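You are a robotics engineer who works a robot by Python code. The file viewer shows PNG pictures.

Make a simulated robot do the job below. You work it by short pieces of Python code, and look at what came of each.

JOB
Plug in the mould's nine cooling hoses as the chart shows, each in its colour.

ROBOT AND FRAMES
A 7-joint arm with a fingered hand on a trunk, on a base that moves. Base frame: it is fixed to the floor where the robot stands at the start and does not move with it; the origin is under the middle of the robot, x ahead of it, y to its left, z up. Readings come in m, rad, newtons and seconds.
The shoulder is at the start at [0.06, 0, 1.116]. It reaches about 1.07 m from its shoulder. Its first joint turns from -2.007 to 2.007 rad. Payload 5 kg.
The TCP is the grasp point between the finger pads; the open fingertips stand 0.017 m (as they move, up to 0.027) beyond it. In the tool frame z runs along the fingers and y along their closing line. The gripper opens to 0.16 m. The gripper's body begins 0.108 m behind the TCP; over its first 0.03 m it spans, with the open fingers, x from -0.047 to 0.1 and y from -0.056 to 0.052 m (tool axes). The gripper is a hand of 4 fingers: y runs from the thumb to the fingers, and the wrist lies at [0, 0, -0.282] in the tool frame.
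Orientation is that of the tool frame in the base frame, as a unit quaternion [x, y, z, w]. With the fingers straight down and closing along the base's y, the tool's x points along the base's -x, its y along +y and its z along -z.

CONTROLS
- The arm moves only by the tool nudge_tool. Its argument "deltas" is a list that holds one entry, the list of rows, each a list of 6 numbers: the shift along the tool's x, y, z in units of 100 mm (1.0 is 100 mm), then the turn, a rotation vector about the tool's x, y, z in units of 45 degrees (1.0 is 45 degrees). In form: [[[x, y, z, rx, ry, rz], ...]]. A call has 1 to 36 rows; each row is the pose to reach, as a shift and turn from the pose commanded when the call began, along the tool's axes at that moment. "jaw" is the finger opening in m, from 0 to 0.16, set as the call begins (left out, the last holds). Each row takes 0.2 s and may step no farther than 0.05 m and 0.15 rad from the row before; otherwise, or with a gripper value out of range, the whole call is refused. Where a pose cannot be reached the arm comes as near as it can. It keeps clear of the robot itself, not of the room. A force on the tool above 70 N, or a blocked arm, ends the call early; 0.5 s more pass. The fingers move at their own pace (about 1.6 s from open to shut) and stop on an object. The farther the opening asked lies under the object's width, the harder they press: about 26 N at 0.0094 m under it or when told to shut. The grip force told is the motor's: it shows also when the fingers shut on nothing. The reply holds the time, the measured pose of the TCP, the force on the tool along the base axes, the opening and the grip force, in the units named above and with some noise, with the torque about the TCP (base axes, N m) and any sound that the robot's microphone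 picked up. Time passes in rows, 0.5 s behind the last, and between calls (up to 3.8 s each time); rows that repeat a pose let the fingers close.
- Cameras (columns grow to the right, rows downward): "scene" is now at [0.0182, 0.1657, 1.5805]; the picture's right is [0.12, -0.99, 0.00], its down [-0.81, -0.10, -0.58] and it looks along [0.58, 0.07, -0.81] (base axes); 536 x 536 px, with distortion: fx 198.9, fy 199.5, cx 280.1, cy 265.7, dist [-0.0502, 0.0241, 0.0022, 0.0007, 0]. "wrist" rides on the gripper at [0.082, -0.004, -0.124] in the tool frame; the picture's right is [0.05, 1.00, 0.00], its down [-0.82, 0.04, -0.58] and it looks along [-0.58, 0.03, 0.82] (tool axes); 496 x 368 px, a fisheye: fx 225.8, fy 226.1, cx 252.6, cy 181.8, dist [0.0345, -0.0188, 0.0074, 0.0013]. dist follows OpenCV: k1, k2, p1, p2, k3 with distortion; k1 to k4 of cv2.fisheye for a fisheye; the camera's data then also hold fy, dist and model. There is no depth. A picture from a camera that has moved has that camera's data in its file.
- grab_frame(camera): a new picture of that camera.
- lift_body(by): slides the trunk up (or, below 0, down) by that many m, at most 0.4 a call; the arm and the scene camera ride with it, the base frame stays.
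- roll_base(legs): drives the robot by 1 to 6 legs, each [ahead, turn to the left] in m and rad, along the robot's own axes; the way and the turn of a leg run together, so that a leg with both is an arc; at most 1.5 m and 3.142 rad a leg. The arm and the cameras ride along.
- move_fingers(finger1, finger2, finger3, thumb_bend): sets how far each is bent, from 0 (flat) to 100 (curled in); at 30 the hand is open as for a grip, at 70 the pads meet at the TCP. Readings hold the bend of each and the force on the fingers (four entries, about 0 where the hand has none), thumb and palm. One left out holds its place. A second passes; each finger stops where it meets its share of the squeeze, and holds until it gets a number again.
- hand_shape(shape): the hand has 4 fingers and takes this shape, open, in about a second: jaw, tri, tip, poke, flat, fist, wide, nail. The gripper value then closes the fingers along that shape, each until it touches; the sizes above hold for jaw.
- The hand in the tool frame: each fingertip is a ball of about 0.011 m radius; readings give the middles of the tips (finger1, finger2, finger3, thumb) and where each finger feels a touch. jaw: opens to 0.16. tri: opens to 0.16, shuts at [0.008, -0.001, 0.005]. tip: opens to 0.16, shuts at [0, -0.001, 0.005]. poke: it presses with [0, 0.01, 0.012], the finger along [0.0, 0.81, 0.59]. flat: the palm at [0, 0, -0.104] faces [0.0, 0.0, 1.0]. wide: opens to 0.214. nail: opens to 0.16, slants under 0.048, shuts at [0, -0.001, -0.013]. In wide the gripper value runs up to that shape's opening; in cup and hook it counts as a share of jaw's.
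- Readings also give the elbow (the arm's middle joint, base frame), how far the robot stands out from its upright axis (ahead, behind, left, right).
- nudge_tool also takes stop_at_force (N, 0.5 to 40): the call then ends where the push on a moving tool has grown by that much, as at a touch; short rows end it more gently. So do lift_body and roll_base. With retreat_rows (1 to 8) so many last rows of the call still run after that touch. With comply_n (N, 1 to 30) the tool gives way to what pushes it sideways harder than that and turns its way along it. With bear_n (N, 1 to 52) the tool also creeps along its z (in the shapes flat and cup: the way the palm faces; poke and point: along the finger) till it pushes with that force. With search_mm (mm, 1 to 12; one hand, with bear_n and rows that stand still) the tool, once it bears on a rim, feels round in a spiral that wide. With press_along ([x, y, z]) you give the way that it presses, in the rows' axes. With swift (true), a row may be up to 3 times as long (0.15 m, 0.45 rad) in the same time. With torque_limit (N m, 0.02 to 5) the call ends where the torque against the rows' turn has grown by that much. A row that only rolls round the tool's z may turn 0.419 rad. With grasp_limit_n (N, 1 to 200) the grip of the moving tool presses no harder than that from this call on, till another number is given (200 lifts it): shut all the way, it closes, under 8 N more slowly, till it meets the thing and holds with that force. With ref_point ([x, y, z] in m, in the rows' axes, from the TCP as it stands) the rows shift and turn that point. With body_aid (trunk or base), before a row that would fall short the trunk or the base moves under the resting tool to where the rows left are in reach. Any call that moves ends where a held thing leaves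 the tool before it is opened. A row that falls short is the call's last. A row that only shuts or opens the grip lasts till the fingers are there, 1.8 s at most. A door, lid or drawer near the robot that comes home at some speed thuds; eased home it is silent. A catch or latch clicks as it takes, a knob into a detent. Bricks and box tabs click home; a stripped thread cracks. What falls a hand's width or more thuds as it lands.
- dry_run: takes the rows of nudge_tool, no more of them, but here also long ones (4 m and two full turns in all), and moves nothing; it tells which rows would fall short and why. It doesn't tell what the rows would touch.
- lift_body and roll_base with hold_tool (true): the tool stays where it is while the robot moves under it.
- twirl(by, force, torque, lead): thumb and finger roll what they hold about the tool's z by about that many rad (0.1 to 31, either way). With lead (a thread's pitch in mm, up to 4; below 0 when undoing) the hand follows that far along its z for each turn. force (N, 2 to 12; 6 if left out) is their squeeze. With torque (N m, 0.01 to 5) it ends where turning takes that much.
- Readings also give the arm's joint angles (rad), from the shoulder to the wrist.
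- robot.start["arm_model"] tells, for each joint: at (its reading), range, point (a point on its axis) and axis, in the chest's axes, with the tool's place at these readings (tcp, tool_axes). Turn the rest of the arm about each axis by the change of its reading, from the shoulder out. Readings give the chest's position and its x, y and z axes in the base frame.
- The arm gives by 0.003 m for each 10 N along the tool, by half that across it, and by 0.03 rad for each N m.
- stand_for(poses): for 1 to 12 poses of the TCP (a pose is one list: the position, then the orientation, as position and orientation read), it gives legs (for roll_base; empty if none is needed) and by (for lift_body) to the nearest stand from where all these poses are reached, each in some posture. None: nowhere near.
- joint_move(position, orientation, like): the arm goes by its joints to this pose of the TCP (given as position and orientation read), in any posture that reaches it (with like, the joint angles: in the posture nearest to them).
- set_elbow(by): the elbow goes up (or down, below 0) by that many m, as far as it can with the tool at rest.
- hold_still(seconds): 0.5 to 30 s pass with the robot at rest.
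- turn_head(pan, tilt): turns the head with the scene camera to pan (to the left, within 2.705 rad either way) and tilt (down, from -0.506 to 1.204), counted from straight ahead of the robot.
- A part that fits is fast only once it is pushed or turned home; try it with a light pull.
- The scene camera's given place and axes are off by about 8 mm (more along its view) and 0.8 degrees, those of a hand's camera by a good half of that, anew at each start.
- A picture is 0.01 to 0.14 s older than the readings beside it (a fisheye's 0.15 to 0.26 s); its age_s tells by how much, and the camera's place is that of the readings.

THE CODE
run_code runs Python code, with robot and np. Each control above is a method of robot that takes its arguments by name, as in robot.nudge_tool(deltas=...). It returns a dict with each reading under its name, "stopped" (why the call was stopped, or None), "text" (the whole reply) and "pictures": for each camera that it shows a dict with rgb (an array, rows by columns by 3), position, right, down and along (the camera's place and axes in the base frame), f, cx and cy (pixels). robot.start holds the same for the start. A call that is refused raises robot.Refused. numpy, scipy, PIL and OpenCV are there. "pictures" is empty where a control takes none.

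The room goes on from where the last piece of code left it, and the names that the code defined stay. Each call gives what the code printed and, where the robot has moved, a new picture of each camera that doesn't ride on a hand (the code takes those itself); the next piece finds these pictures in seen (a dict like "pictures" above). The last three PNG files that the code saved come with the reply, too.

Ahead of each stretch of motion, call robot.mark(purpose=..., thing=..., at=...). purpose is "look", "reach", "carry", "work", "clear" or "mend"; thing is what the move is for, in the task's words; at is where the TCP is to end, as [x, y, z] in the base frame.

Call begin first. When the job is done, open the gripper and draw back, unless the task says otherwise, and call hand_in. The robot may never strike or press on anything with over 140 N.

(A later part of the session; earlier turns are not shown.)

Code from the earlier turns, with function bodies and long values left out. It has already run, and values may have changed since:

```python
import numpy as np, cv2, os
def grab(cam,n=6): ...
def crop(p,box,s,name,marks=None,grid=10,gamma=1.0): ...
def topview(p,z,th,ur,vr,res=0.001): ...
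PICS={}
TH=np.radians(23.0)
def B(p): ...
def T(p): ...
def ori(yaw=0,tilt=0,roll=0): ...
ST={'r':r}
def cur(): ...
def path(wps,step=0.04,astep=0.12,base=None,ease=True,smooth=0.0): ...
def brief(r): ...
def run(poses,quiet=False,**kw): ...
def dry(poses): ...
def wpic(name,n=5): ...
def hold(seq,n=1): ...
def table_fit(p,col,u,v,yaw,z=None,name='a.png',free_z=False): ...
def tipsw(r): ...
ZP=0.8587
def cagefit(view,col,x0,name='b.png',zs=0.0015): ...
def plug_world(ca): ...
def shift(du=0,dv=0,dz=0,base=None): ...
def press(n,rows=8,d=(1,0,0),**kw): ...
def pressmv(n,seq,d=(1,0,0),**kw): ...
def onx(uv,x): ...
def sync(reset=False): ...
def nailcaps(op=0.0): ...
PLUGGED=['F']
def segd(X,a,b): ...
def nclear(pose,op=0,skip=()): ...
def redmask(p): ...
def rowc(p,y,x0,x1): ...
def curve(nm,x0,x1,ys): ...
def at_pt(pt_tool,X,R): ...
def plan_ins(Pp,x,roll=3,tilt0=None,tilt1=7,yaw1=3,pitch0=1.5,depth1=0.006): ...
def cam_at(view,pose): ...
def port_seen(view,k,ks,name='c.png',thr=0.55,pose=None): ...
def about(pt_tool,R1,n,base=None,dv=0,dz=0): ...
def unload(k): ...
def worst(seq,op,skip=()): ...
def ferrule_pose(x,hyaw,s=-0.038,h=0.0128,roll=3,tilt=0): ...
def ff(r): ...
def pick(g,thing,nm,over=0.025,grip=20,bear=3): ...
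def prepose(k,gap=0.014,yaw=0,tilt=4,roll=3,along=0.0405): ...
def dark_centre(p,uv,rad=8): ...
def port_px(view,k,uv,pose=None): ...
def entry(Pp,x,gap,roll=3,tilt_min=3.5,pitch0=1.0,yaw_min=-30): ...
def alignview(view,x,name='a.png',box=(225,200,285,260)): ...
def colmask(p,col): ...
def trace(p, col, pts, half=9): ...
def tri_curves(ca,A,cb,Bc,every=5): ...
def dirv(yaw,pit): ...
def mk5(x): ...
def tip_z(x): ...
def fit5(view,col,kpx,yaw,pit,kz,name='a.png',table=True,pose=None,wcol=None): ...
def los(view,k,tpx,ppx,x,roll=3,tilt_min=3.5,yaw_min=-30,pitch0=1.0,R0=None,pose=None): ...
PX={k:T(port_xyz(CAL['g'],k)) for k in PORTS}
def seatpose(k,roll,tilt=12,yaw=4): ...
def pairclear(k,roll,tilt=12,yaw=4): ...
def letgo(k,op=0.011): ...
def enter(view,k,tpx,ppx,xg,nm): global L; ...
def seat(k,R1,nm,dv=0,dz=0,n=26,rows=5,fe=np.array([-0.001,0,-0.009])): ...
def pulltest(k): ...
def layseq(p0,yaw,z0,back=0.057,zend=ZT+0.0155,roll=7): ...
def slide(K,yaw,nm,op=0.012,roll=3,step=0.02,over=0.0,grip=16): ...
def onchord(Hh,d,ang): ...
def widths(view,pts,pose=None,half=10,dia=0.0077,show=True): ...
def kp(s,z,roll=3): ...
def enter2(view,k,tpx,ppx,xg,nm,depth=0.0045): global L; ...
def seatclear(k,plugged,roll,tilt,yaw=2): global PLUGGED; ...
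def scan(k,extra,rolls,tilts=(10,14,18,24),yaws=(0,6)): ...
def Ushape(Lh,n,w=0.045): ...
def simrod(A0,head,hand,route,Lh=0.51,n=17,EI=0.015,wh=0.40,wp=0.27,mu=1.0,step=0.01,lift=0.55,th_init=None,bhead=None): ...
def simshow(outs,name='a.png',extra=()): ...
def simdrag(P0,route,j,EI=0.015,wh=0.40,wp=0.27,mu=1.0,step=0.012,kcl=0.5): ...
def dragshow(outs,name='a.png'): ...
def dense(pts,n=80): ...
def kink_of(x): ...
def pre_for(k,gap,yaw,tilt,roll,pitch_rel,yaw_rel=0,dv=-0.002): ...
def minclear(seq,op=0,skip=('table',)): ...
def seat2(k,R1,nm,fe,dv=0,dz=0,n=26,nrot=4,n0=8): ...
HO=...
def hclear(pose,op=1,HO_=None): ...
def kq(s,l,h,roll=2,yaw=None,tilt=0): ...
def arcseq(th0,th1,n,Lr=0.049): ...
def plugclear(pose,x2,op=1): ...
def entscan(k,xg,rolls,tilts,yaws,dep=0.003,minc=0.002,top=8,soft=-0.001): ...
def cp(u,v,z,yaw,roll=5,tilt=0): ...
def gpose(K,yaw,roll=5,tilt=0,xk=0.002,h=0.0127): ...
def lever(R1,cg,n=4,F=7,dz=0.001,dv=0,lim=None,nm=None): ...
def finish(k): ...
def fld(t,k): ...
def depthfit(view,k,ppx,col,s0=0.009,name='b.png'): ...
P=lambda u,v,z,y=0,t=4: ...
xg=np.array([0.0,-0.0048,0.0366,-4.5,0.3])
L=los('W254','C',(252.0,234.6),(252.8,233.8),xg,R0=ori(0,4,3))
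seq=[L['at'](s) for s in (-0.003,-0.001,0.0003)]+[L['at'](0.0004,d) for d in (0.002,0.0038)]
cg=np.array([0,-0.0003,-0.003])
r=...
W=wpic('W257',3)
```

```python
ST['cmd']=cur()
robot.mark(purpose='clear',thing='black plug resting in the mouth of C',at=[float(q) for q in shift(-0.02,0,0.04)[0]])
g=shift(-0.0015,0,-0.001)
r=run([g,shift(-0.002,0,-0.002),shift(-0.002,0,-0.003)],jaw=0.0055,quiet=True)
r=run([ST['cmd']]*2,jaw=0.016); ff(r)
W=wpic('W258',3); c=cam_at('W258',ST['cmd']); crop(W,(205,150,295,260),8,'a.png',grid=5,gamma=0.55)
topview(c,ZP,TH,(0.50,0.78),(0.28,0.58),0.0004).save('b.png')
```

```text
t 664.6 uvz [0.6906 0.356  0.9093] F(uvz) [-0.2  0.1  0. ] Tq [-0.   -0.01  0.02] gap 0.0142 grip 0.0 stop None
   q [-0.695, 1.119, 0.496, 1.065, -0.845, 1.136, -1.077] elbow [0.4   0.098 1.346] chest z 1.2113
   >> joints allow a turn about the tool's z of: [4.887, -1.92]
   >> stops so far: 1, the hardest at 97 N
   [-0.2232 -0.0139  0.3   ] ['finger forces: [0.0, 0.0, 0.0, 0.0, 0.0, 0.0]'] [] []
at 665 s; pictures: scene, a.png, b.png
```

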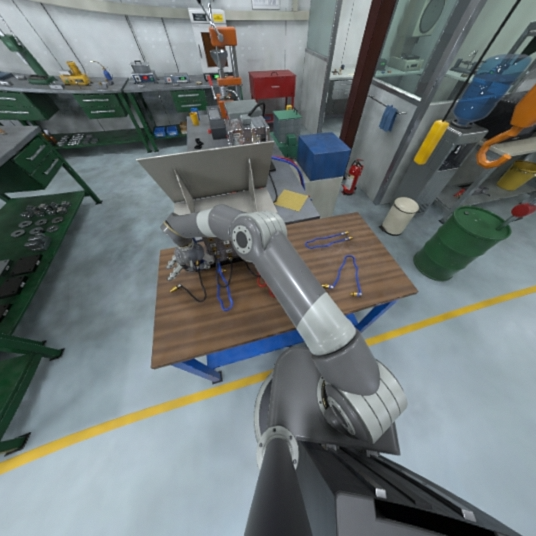

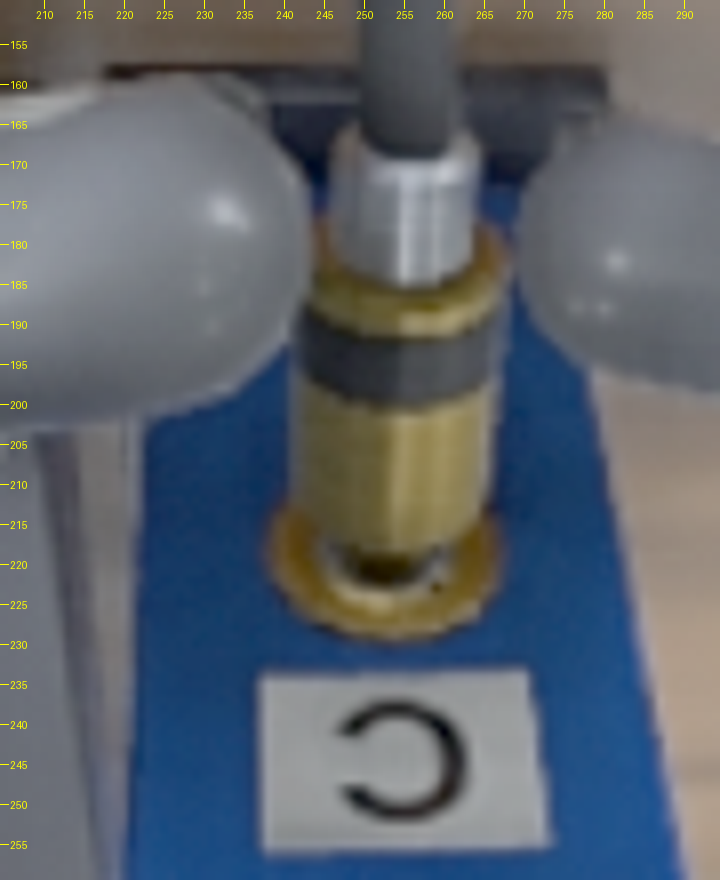

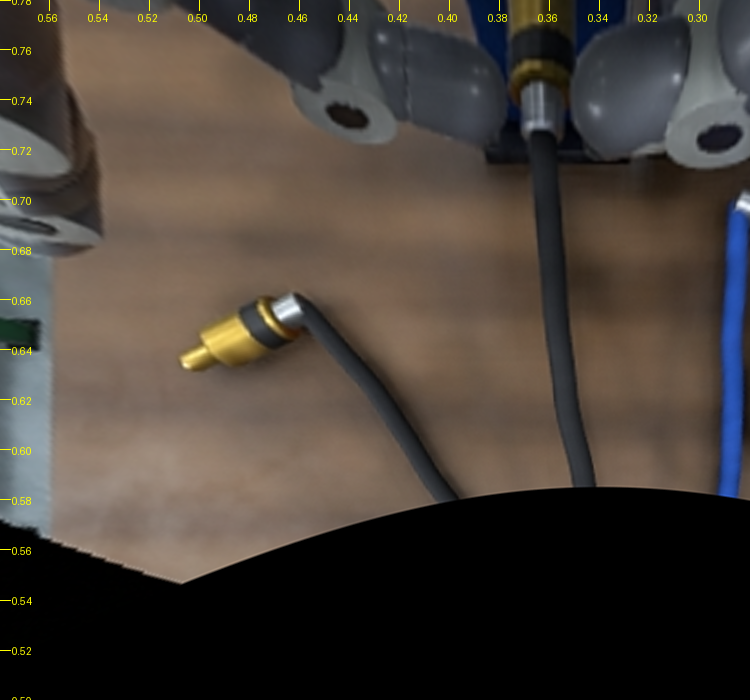

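```python
PARK=cur(); PLUGGED.append('C')
x=table_fit(c,'black',0.650,0.473,116,name='b.png'); K=kink_of(x); print(K)
g=gpose(np.r_[K,ZP],105,roll=5,tilt=8,xk=0.002); hov=shift(0,0,0.04,base=g)
wps=[shift(-0.006,0,0.026),(B([0.655,0.40,0.955]),ori(25,5,4)),(B([0.652,0.45,0.925]),ori(80,7,5)),hov]
seq=hold(path(wps,step=0.03,astep=0.13,smooth=2.5),1); mc=minclear(seq[1:],1); t=dry(seq+[g])['text'].split('\n')[0]; print(t,len(seq),nclear(g,1))
robot.mark(purpose='reach',thing='last black hose, free plug',at=[float(q) for q in g[0]])
if t.startswith('every') and mc>0.002:
    r=run(seq,jaw=0.026); ff(r)
    W=wpic('W259',4); c=cam_at('W259',ST['cmd']); crop(W,(190,90,330,230),6,'a.png',grid=10,gamma=0.7)
    x=table_fit(c,'black',*x,name='b.png'); K=kink_of(x); print(K)
```

```text
plug [  0.6497   0.4721 113.8555] cost 198.7
[0.6562 0.4574]
min clear (0.0055, 'top', 'body0') row 0 end (0.0077, 'blue', 'cam0')
would fall short: row 17, 18, 19 (row 17: joint 7 at its end (1 is at the shoulder); short by 0.005 m and 0.052 rad; another posture of the arm reaches the last pose; with body_aid the robot looks for a place from which the rows are in reach) 18 {'table': (-0.0001, 'th0'), 'blue': (0.0077, 'cam0'), 'foot': (0.0084, 'wrist0'), 'chart': (0.0165, 'wrist0')}
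at 665 s; pictures: scene, b.png
```

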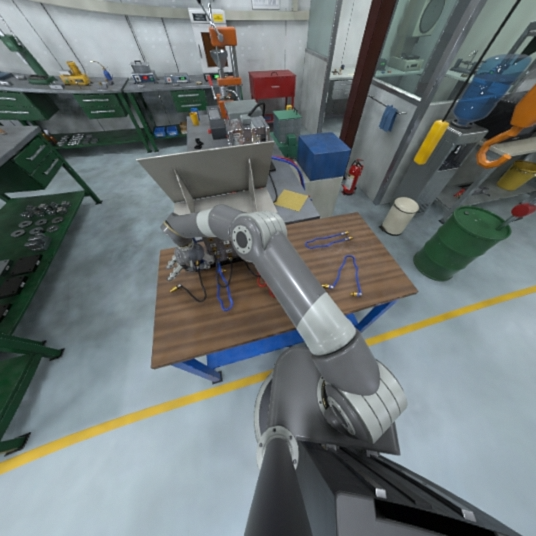

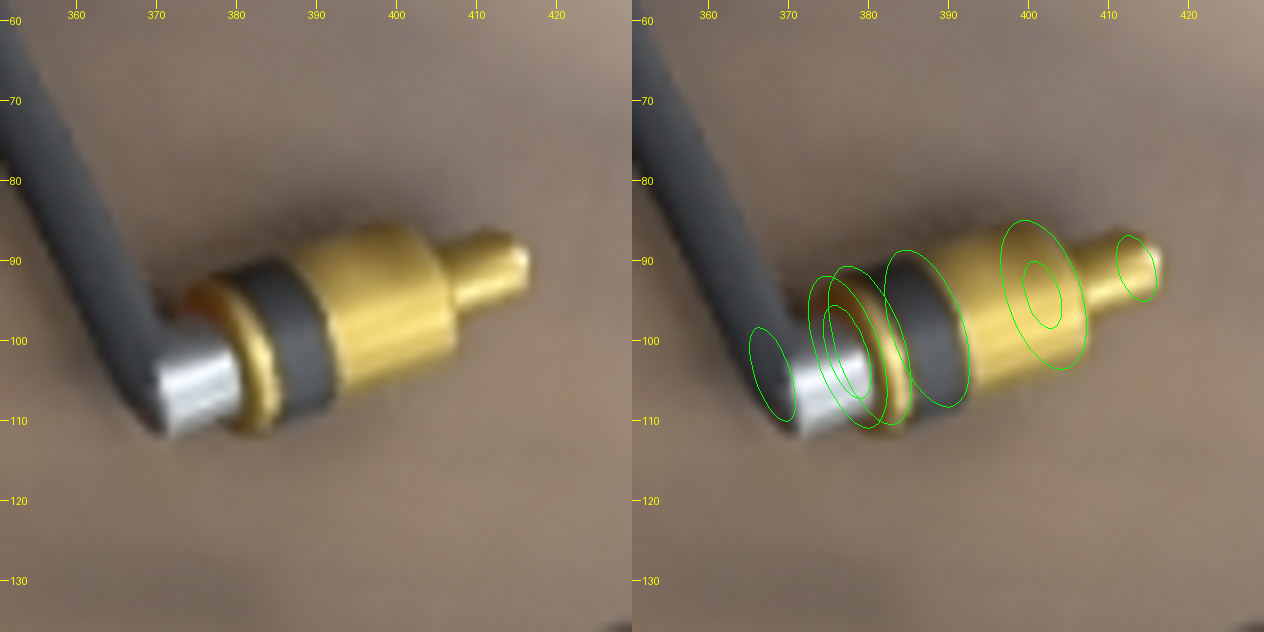

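```python
def wpsY(hov): return [shift(-0.006,0,0.026),(B([0.65,0.41,0.955]),ori(25,5,4)),(B([0.648,0.455,0.925]),ori(78,5,4)),hov]
for yw,ti,ro in ((104,4,3),(102,4,3),(100,4,4),(104,0,3),(102,8,3),(100,8,5),(98,6,4)):
    g=gpose(np.r_[K,ZP],yw,roll=ro,tilt=ti,xk=0.002); hov=shift(0,0,0.036,base=g)
    seq=path(wpsY(hov),step=0.03,astep=0.13,smooth=2.5); print(yw,ti,ro,dry(seq+[shift(0,0,0.018,base=g),g])['text'].split('\n')[0][:120],list(nclear(g,1).items())[1])
```

```text
104 4 3 every row is in reach ('blue', (0.0149, 'cam0'))
102 4 3 every row is in reach ('blue', (0.0177, 'cam0'))
100 4 4 every row is in reach ('blue', (0.0184, 'cam0'))
104 0 3 would fall short: row 17, 18, 19 (row 17: joint 7 at its end (1 is at the shoulder); short by 0.005 m and 0.052 rad; ano ('blue', (0.0169, 'cam0'))
102 8 3 every row is in reach ('foot', (0.0143, 'wrist0'))
100 8 5 every row is in reach ('foot', (0.0086, 'wrist0'))
98 6 4 every row is in reach ('foot', (0.019, 'wrist0'))
at 665 s; pictures: scene
```

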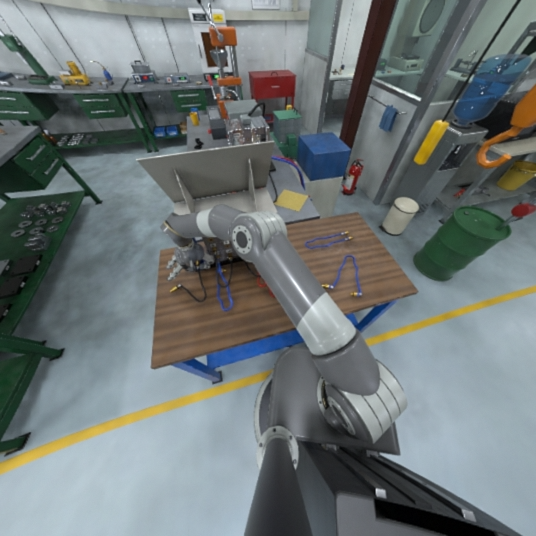

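```python
g=gpose(np.r_[K,ZP],103,roll=3,tilt=5,xk=0.002); hov=shift(0,0,0.036,base=g)
seq=hold(path(wpsY(hov),step=0.03,astep=0.13,smooth=2.5),1); mc=minclear(seq[1:],1); t=dry(seq+[g])['text'].split('\n')[0]; print(t)
if t.startswith('every') and mc>0.002:
    r=run(seq,jaw=0.026); ff(r)
    W=wpic('W259',4); c=cam_at('W259',ST['cmd']); crop(W,(190,70,350,230),6,'a.png',grid=10,gamma=0.7)
    x=table_fit(c,'black',*x,name='b.png'); K=kink_of(x); print(K)
```

```text
min clear (0.0059, 'top', 'body0') row 0 end (0.0159, 'blue', 'cam0')
every row is in reach
t 668.5 uvz [0.6548 0.459  0.8839] F(uvz) [ 0.1  0.3 -0.3] Tq [ 0.01 -0.01  0.02] gap 0.0234 grip 0.1 stop None
   q [-0.836, 1.466, 0.899, 0.531, -1.299, 1.597, -3.009] elbow [0.395 0.166 1.231] chest z 1.2128
   >> joints allow a turn about the tool's z of: [6.109, 0.0]
   >> stops so far: 1, the hardest at 97 N
   [ 0.1172  0.2762 -0.3   ] ['finger forces: [0.1, 0.0, 0.1, 0.0, 0.0, 0.1]'] [] []
plug [  0.6496   0.472  113.4859] cost 278.5
[0.656  0.4573]
at 669 s; pictures: scene, a.png, b.png
```

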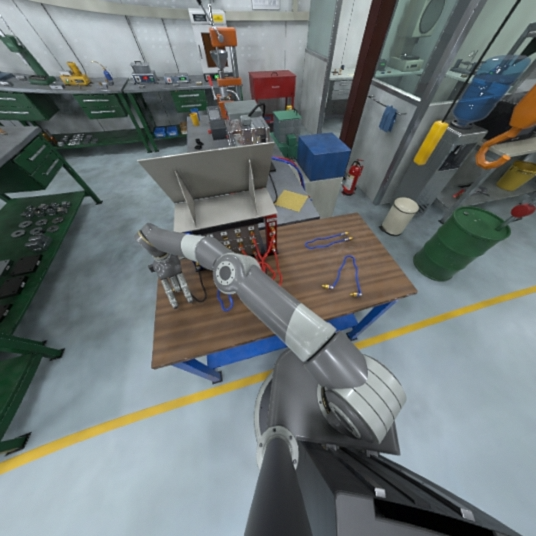

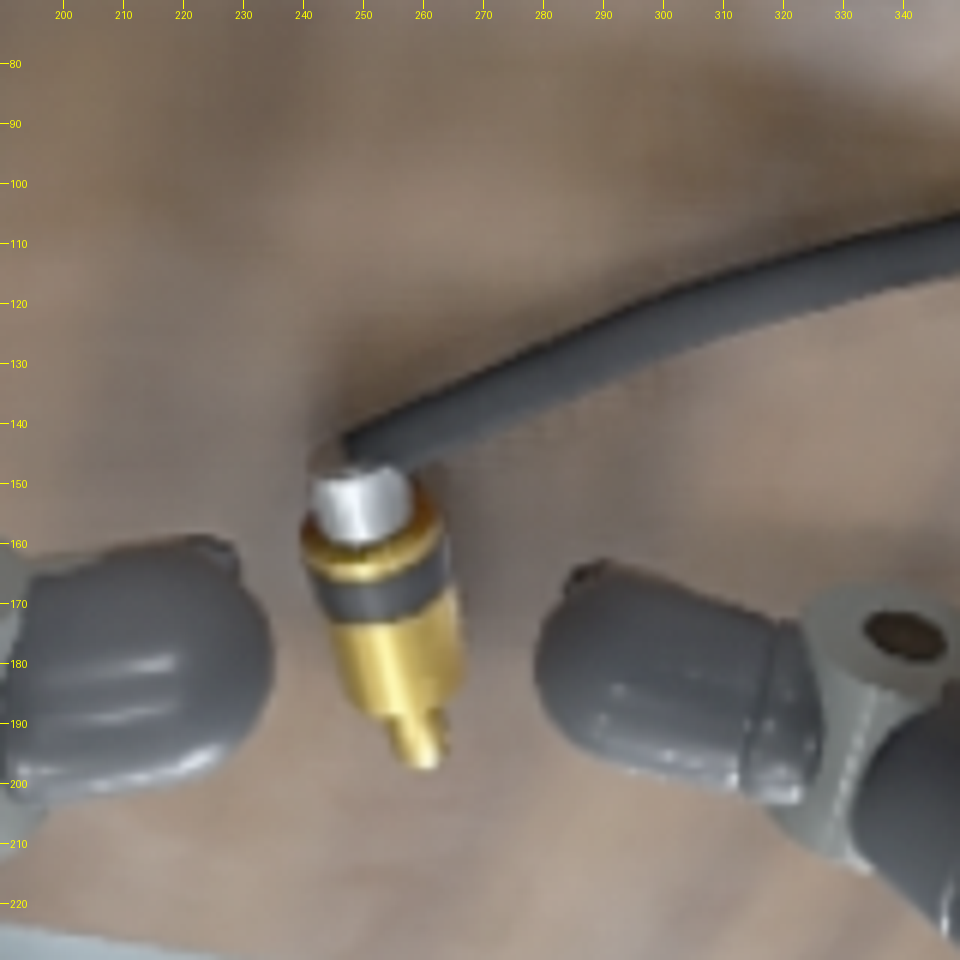

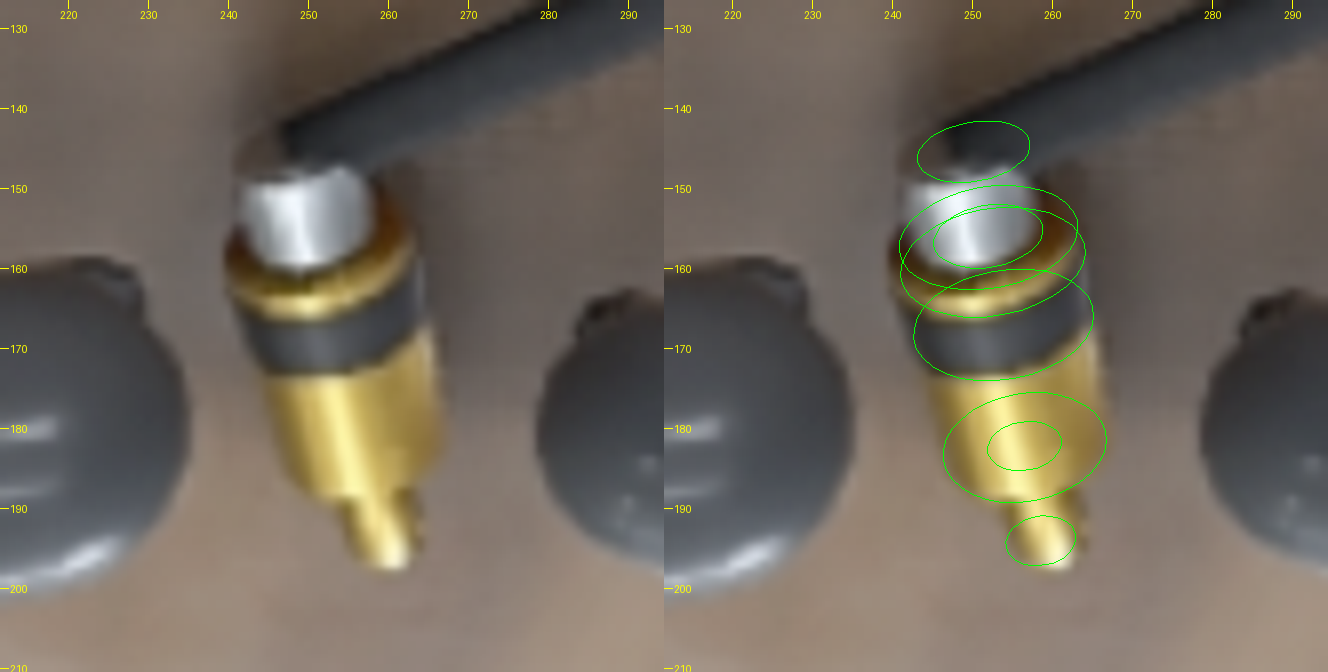

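```python
g0=gpose(np.r_[K+[0.0005,0],ZP],102.5,roll=3,tilt=5,xk=0.0028,h=0.0128); g=(g0[0]+g0[1]@np.array([0,0.004,0]),g0[1])
seq=path([shift(0,0,0.012,base=g),g],step=0.012); t=dry(seq)['text'].split('\n')[0]; print(t)
if t.startswith('every'):
    r=run(seq,stop_at_force=4); ff(r)
    W=wpic('W260',3); crop(W,(205,130,325,250),7,'a.png',grid=5,gamma=0.6)
    x5=fit5('W260','black',(248,173),x[2],0,ZP,name='b.png',pose=cur())
```

```text
every row is in reach
t 670.4 uvz [0.6514 0.4608 0.85  ] F(uvz) [-0.7 -0.4  1.8] Tq [ 0.04 -0.01  0.  ] gap 0.0239 grip 0.1 stop None
   q [-0.843, 1.513, 0.888, 0.52, -1.286, 1.545, -2.99] elbow [0.395 0.172 1.21 ] chest z 1.2128
   >> touch: [-, -, -, [0.0053, -0.02, -0.0007]]
   >> joints allow a turn about the tool's z of: [5.934, 0.0]
   >> stops so far: 1, the hardest at 97 N
   [-0.6947 -0.3569  1.8   ] ['finger forces: [0.0, 0.1, 0.0, 0.0, 1.2, 0.1]'] ['touch: [-, -, -, [0.0053, -0.02, -0.0007]]'] []
kink [0.6585 0.4579 0.8567] yaw 116.3 pitch -0.7 cost 71 tipz 0.8476 in tool [ 0.0038 -0.0059 -0.0073] axis [-0.97  0.23  0.1 ]
at 670 s; pictures: scene, a.png, b.png
```

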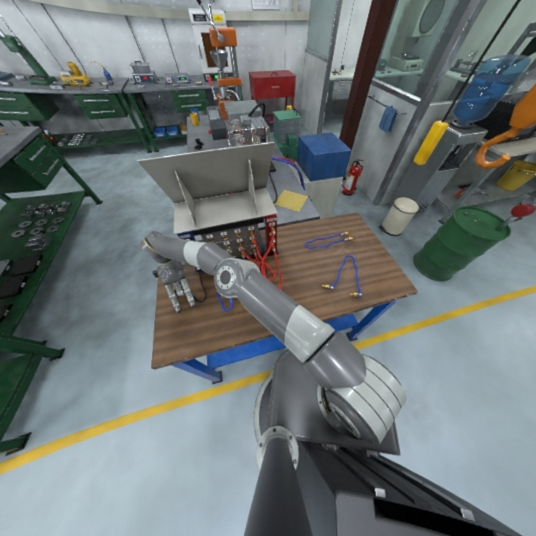

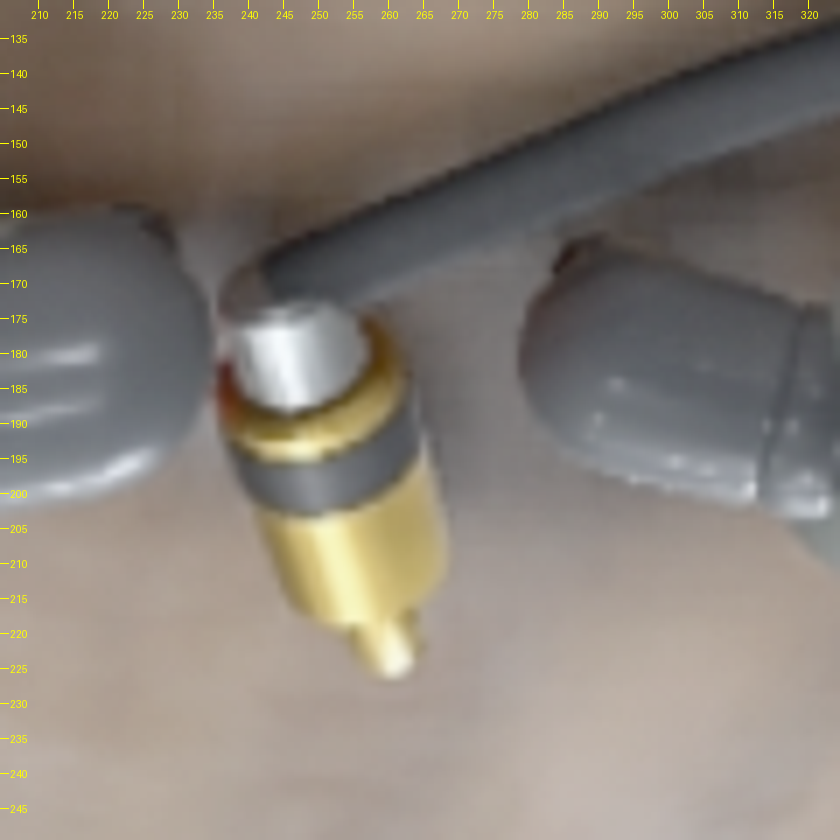

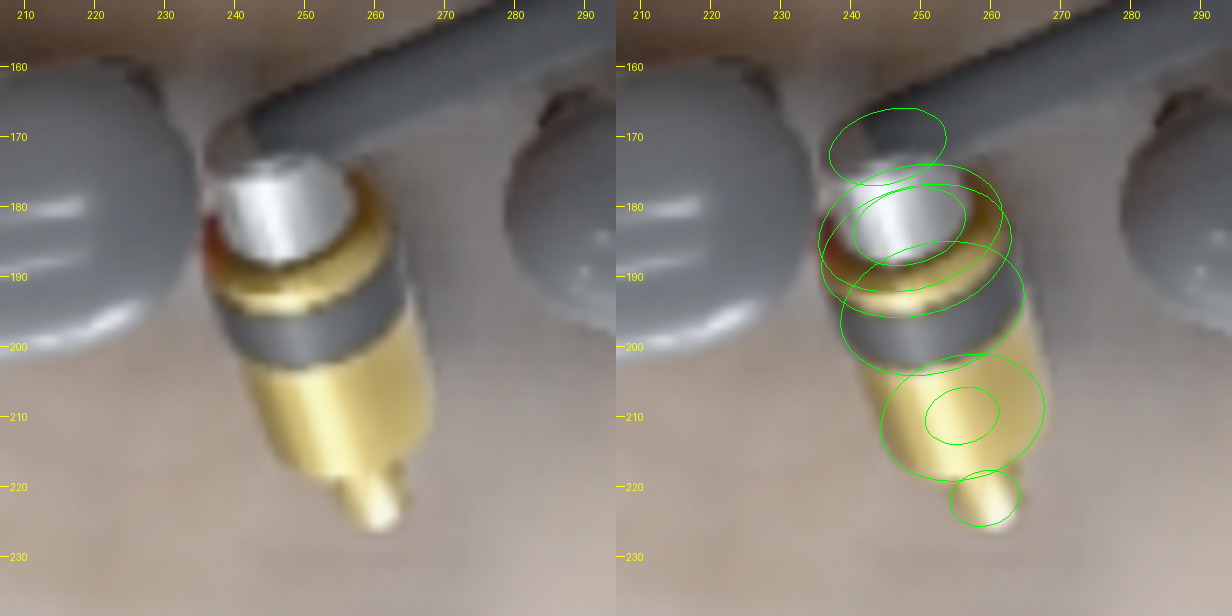

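```python
p,R=ST['cmd']; g=(p+R@np.array([0.0003,-0.001,0]),R)
r=run([g,g],jaw=0,grasp_limit_n=16); ff(r)
W=wpic('W261',3); crop(W,(205,130,325,250),7,'a.png',grid=5,gamma=0.6)
xg=cagefit('W261','black',[-0.001,-0.007,0.034,5,3])
```

```text
t 671.2 uvz [0.6536 0.4587 0.8495] F(uvz) [ 0.4 -0.8  2.8] Tq [ 0.01 -0.02 -0.01] gap 0.0124 grip 5.1 stop None
   q [-0.848, 1.517, 0.888, 0.508, -1.286, 1.55, -2.997] elbow [0.388 0.173 1.208] chest z 1.2128
   >> touch: [-, [-0.0035, 0.008, -0.0115], -, [0.0001, -0.0147, -0.0073]]
   >> joints allow a turn about the tool's z of: [5.934, 0.0]
   >> stops so far: 1, the hardest at 97 N
   [ 0.4099 -0.8258  2.8   ] ['finger forces: [0.1, 1.2, 0.0, 0.1, 3.0, 0.0]'] ['touch: [-, [-0.0035, 0.008, -0.0115], -, [0.0001, -0.0147, -0.0073]]'] []
cage: y -0.0005 z -0.0069 along 0.0326 pitch 6.8 yaw 10.5 cost 350
at 671 s; pictures: scene, a.png, b.png
```

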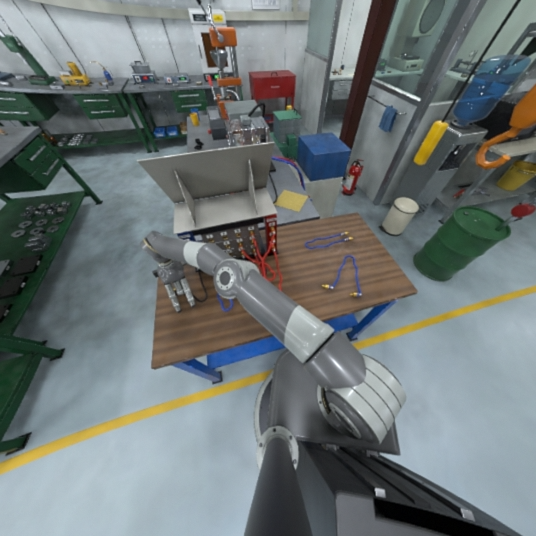

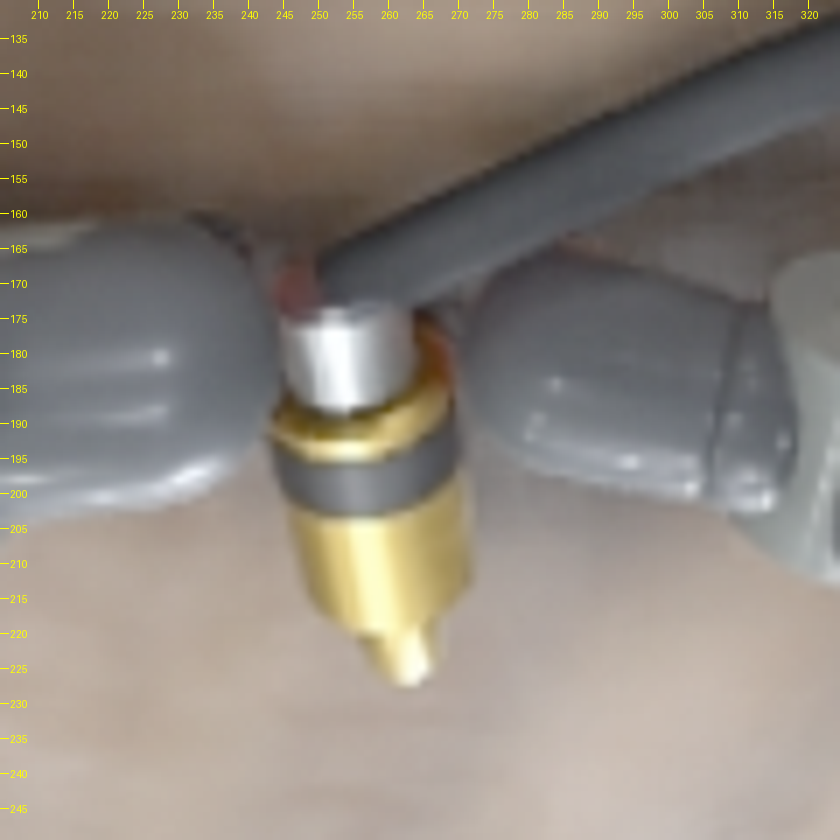

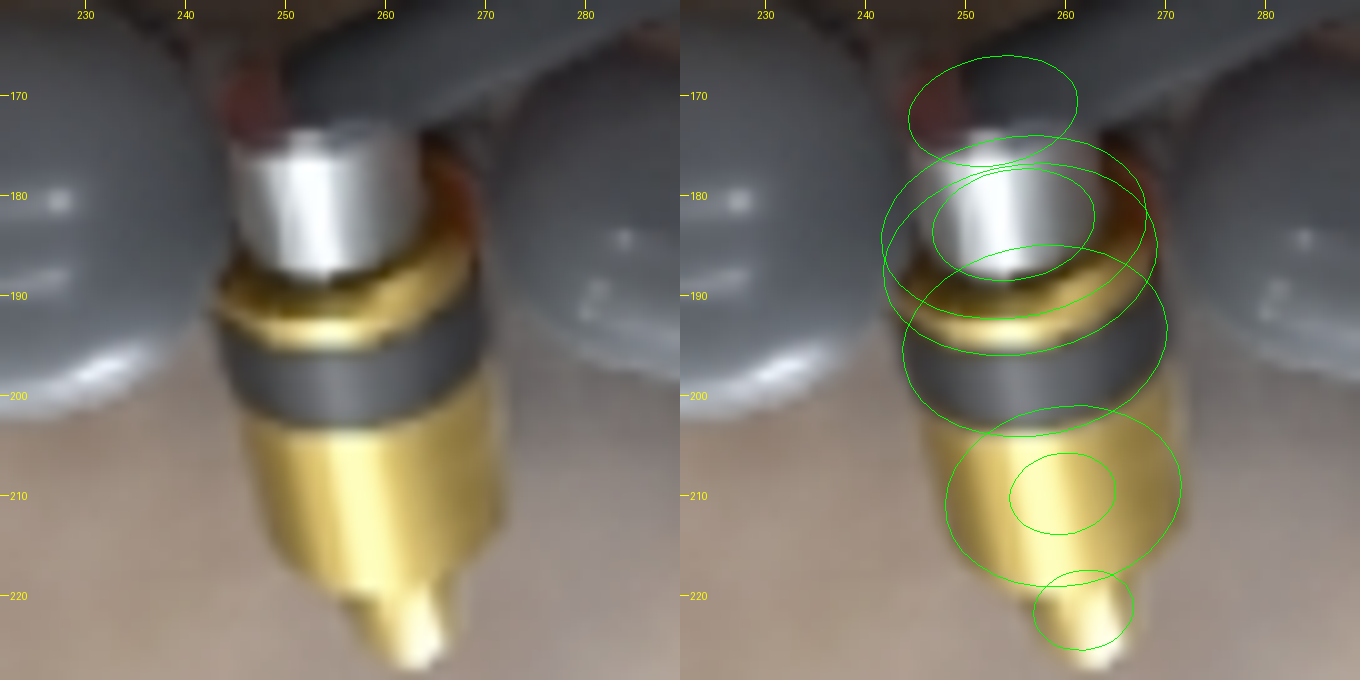

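```python
r=robot.grab_frame(camera='wrist'); print([k for k in r.keys()])
if 'finger_gap' in r: ST['r']=r; brief(r); ff(r)
W=wpic('W262',3); crop(W,(205,130,325,250),7,'a.png',grid=5,gamma=0.6)
xg=cagefit('W262','black',[-0.001,-0.007,0.034,5,3])
```

```text
['stopped', 'text', 'taken', 'pictures']
cage: y -0.0006 z -0.0072 along 0.0324 pitch 6.7 yaw 10.6 cost 390
at 671 s; pictures: a.png, b.png
```

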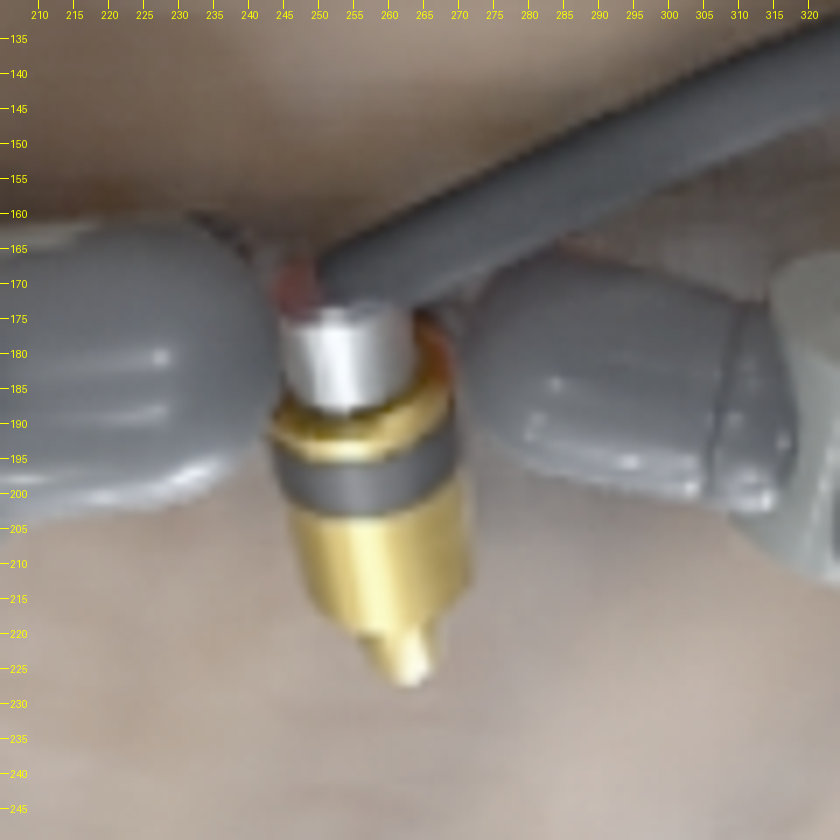

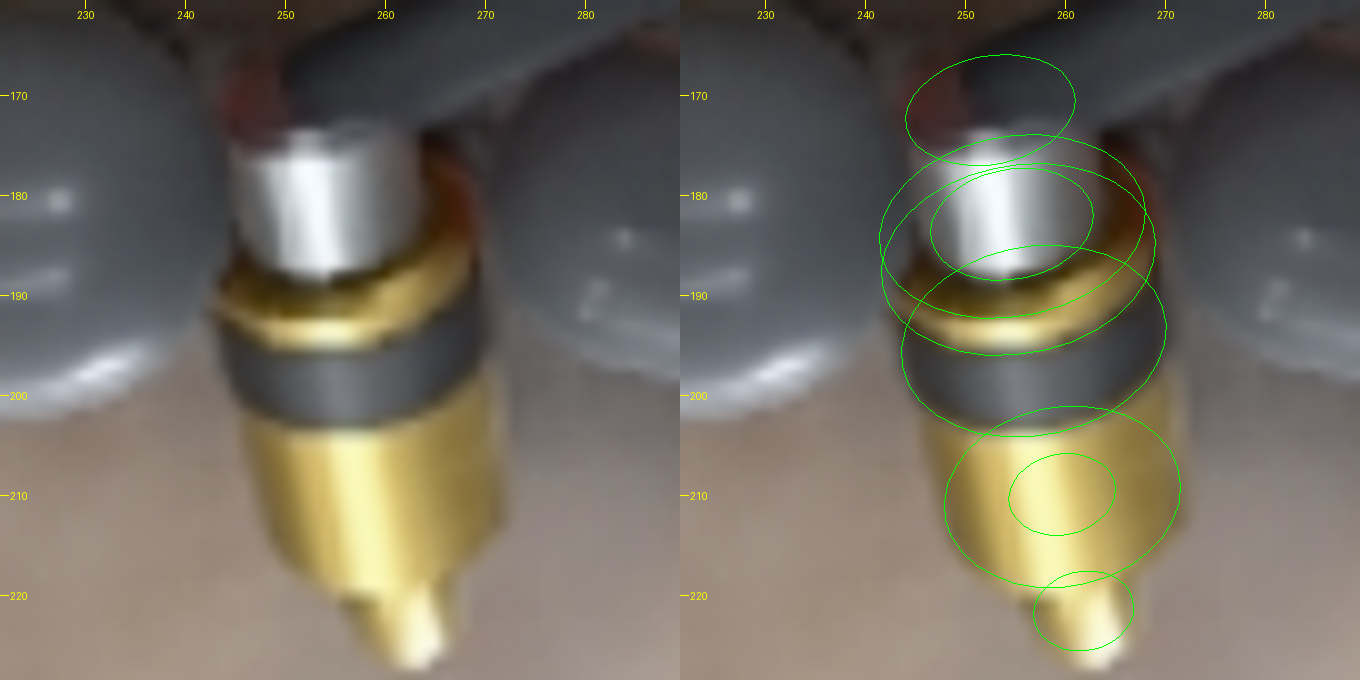

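```python
W=wpic('W263',5); S=grab('scene',5); PICS['S263']=S
from PIL import Image
Image.fromarray(W['rgb']).resize((992,736),Image.LANCZOS).save('a.png')
crop(W,(200,130,310,240),8,'b.png',grid=10,gamma=0.55)
Image.fromarray(S['rgb']).resize((1072,1072),Image.LANCZOS).save('c.png')
```

```text
at 671 s; pictures: a.png, b.png, c.png
```

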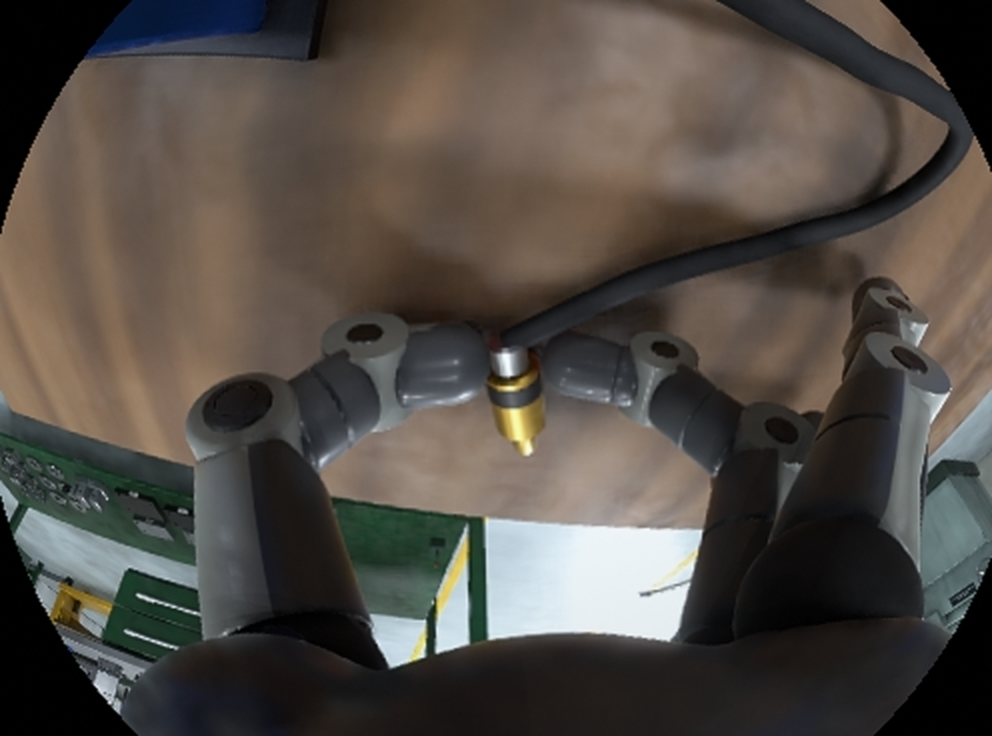

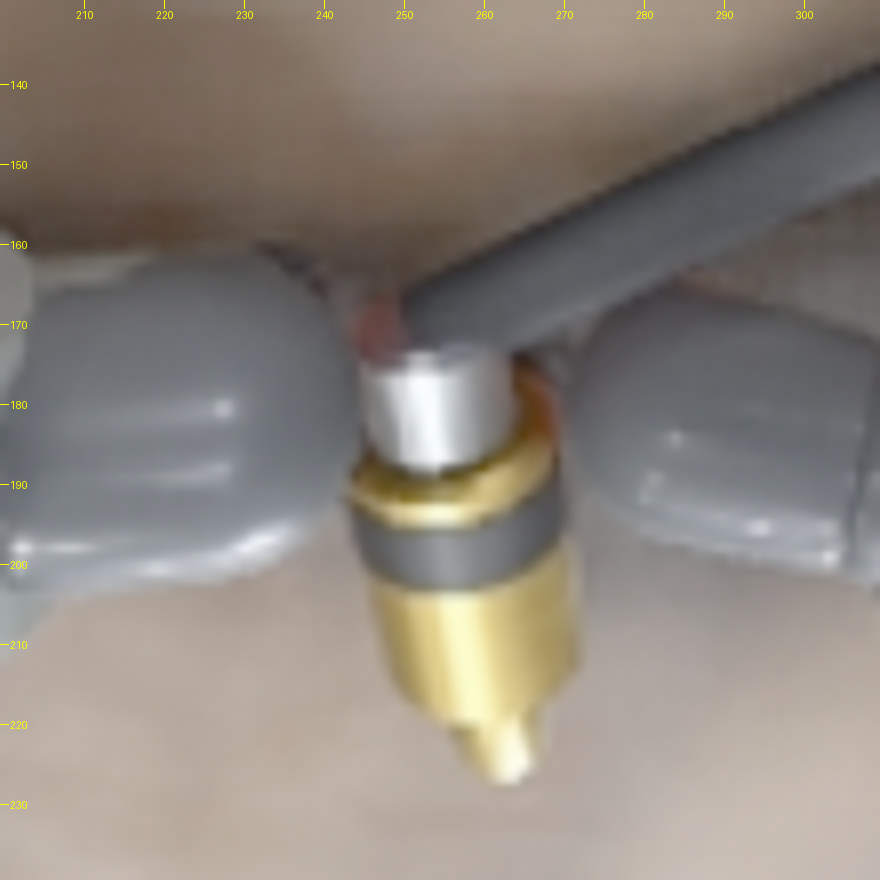

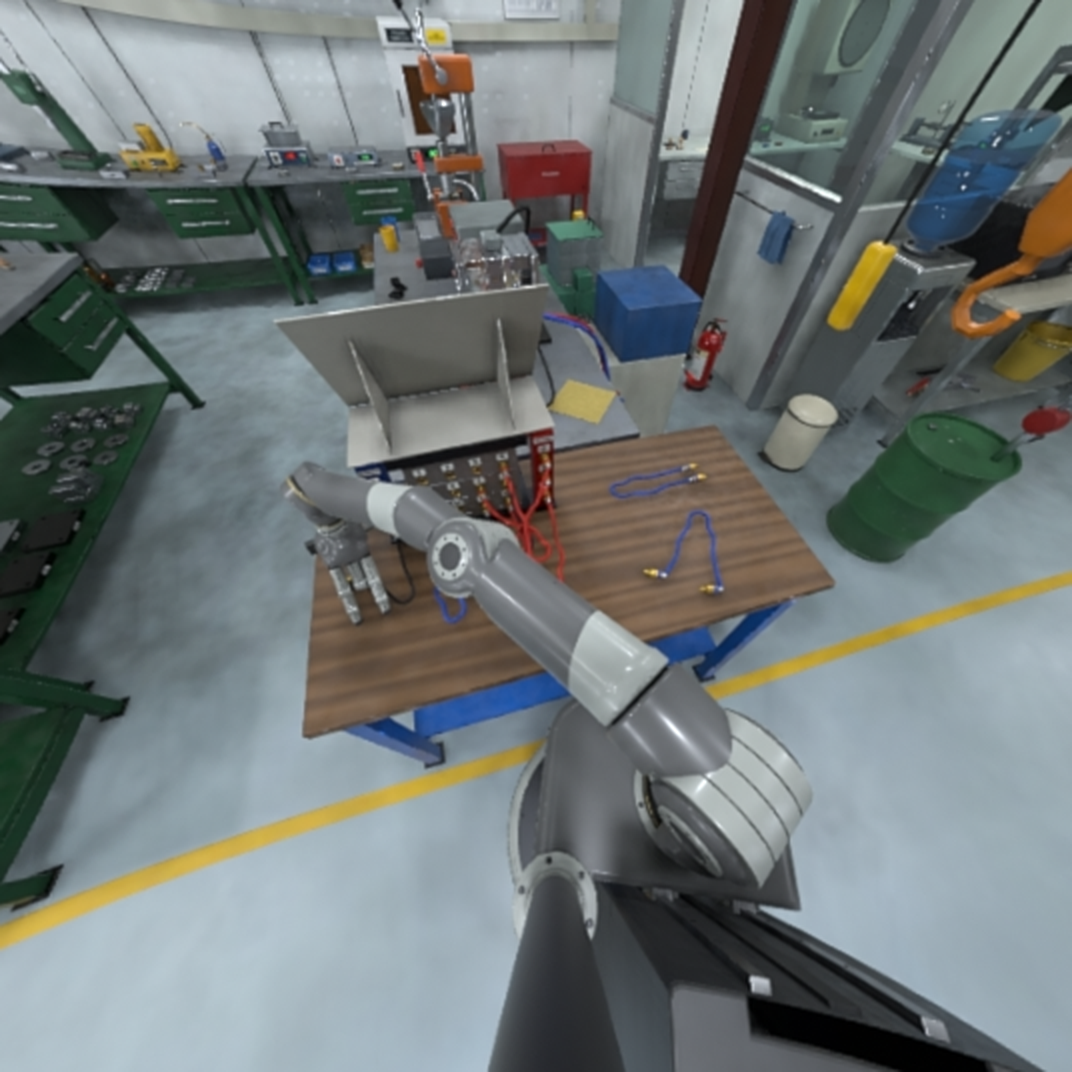

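```python
p,R=ST['cmd']; ex=R[:,0].copy(); ex[2]=0; ex/=np.linalg.norm(ex)
g1=(p+ex*0.0015+np.array([0,0,0.0003]),R)
robot.mark(purpose='reach',thing='black hose, plug for port 6',at=[float(x) for x in g1[0]])
r=run([g1,g1,g1],jaw=0,grasp_limit_n=18); ff(r)
W=wpic('W264',4); crop(W,(200,130,310,240),8,'b.png',grid=10,gamma=0.55)
print(r['finger_gap'],r['grasp_force'])
```

```text
t 672.3 uvz [0.6512 0.4571 0.85  ] F(uvz) [-0.9 -0.2  2.1] Tq [-0.13  0.38 -0.06] gap 0.007 grip 16.5 stop None
   q [-0.846, 1.517, 0.887, 0.504, -1.285, 1.56, -3.004] elbow [0.393 0.172 1.207] chest z 1.2128
   >> touch: [[0.0311, 0.1094, 0.0041], [-0.0063, 0.0061, -0.0099], [-0.0298, 0.1054, 0.0088], [-0.003, -0.0093, -0.011]]
   >> joints allow a turn about the tool's z of: [6.109, 0.0]
   >> stops so far: 1, the hardest at 97 N
   [-2.3072 -1.0847  4.6   ] ['finger forces: [2.9, 5.7, 1.0, 0.1, 8.9, 0.0]'] ['touch: [[0.0311, 0.1094, 0.0041], [-0.0063, 0.0061, -0.0099], [-0.0298, 0.1054, 0.0088], [-0.003, -0.0093, -0.011]]'] []
0.007 16.5
at 672 s; pictures: scene, b.png
```

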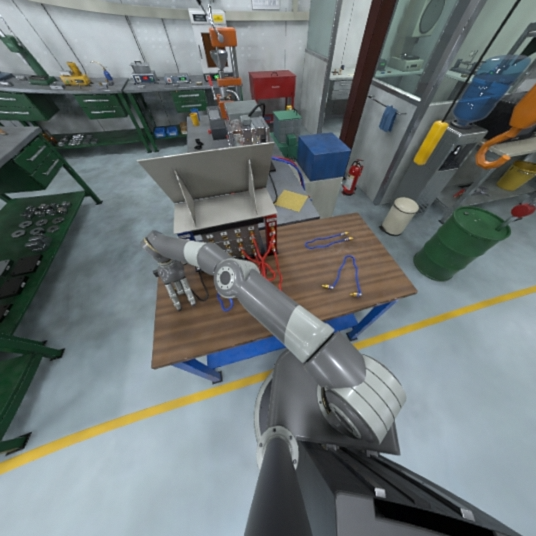

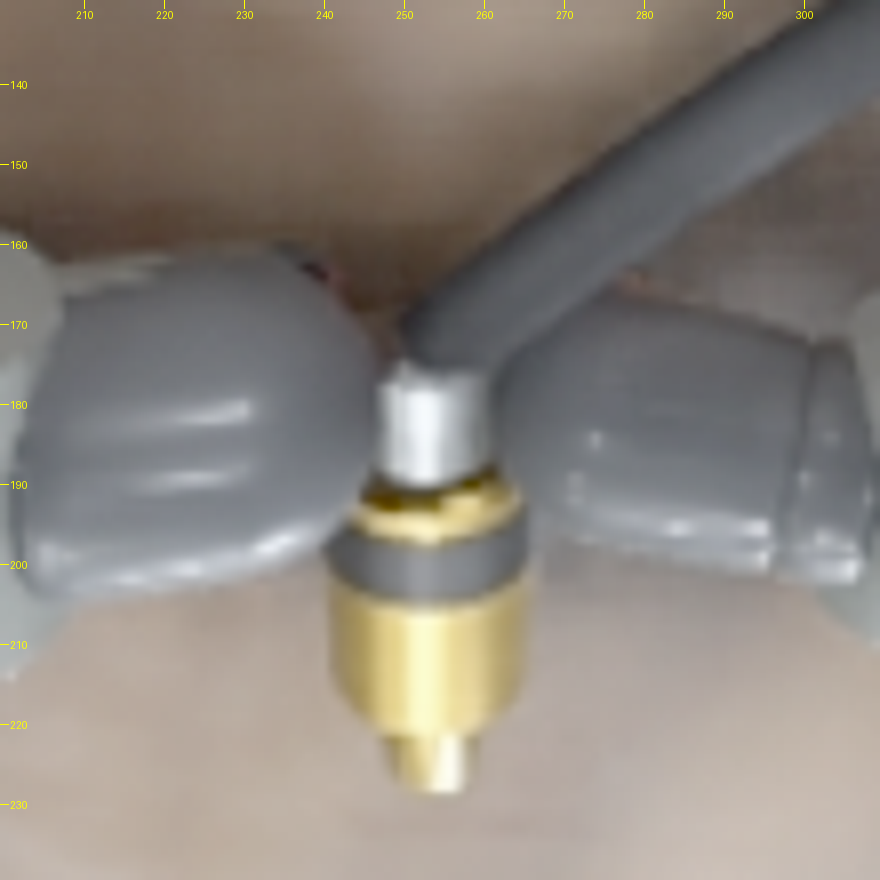

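```python
xg=cagefit('W264','black',[-0.0015,-0.008,0.036,6,0])
print(PX['6'],PX['C'],PLUGGED)
print({k:np.round(v,3).tolist() for k,v in HO.items()})
for roll in (0,3,6):
    for tilt in (4,7,10):
        print(roll,tilt,seatclear('6',PLUGGED,roll,tilt,2))
```

```text
cage: y -0.0012 z -0.0076 along 0.0337 pitch 7.3 yaw 2.7 cost 314
[0.7332 0.2044 0.9745] [0.7337 0.3592 0.9143] ['F', '12', '11', '8', '9', '10', '5', 'E', '4', '7', 'D', 'C']
{'F': [[0.696, -0.012, 0.914], [0.6, -0.005, 0.882], [0.51, 0.012, 0.856]], 'E': [[0.696, -0.013, 0.974], [0.6, -0.005, 0.917], [0.505, -0.012, 0.86]], '12': [[0.696, 0.082, 0.914], [0.6, 0.073, 0.882], [0.5, 0.055, 0.855]], '105': [[0.696, 0.204, 0.914], [0.65, 0.207, 0.911], [0.61, 0.215, 0.906], [0.575, 0.233, 0.903], [0.565, 0.255, 0.908], [0.58, 0.275, 0.922], [0.62, 0.277, 0.945], [0.66, 0.268, 0.967], [0.696, 0.265, 0.974]], '7': [[0.696, 0.143, 0.974], [0.65, 0.142, 0.968], [0.6, 0.14, 0.945], [0.55, 0.142, 0.912], [0.51, 0.14, 0.885], [0.485, 0.16, 0.87]], '118': [[0.696, 0.144, 0.914], [0.65, 0.14, 0.91], [0.6, 0.12, 0.903], [0.572, 0.085, 0.905], [0.585, 0.06, 0.925], [0.63, 0.07, 0.955], [0.696, 0.084, 0.974]], '4': [[0.696, 0.084, 1.035], [0.64, 0.085, 1.028], [0.58, 0.087, 0.995], [0.52, 0.09, 0.945], [0.5, 0.09, 0.91]]}
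0 4 {'top': (-0.0124, 'body0'), 'foot': (-0.012, 'body0'), 'chart': (-0.001, 'body0'), 'mould': (-0.0003, 'body0')}
0 7 {'top': (-0.0061, 'body0'), 'foot': (-0.0046, 'body0'), 'mould': (0.0036, 'f31'), 'chart': (0.0062, 'body0')}
0 10 {'top': (0.0002, 'body0'), 'foot': (0.0023, 'body0'), 'mould': (0.0048, 'f31'), 'plug7': (0.0068, 'th1')}
3 4 {'top': (-0.0126, 'body0'), 'foot': (-0.012, 'body0'), 'mould': (-0.0013, 'body0'), 'chart': (-0.0012, 'body0')}
3 7 {'top': (-0.0063, 'body0'), 'foot': (-0.0048, 'body0'), 'mould': (0.0034, 'f31'), 'plug7': (0.0049, 'th1')}
3 10 {'top': (-0.0, 'body0'), 'foot': (0.0025, 'body0'), 'mould': (0.0045, 'f31'), 'plug7': (0.005, 'th1')}
6 4 {'top': (-0.0128, 'body0'), 'foot': (-0.012, 'body0'), 'mould': (-0.0022, 'body0'), 'chart': (-0.001, 'body0')}
6 7 {'top': (-0.0065, 'body0'), 'foot': (-0.0047, 'body0'), 'plug7': (0.0031, 'th1'), 'mould': (0.0032, 'f31')}
6 10 {'top': (-0.0002, 'body0'), 'foot': (0.0025, 'body0'), 'plug7': (0.0032, 'th1'), 'hose7': (0.0037, 'th1')}
at 672 s; pictures: b.png
```

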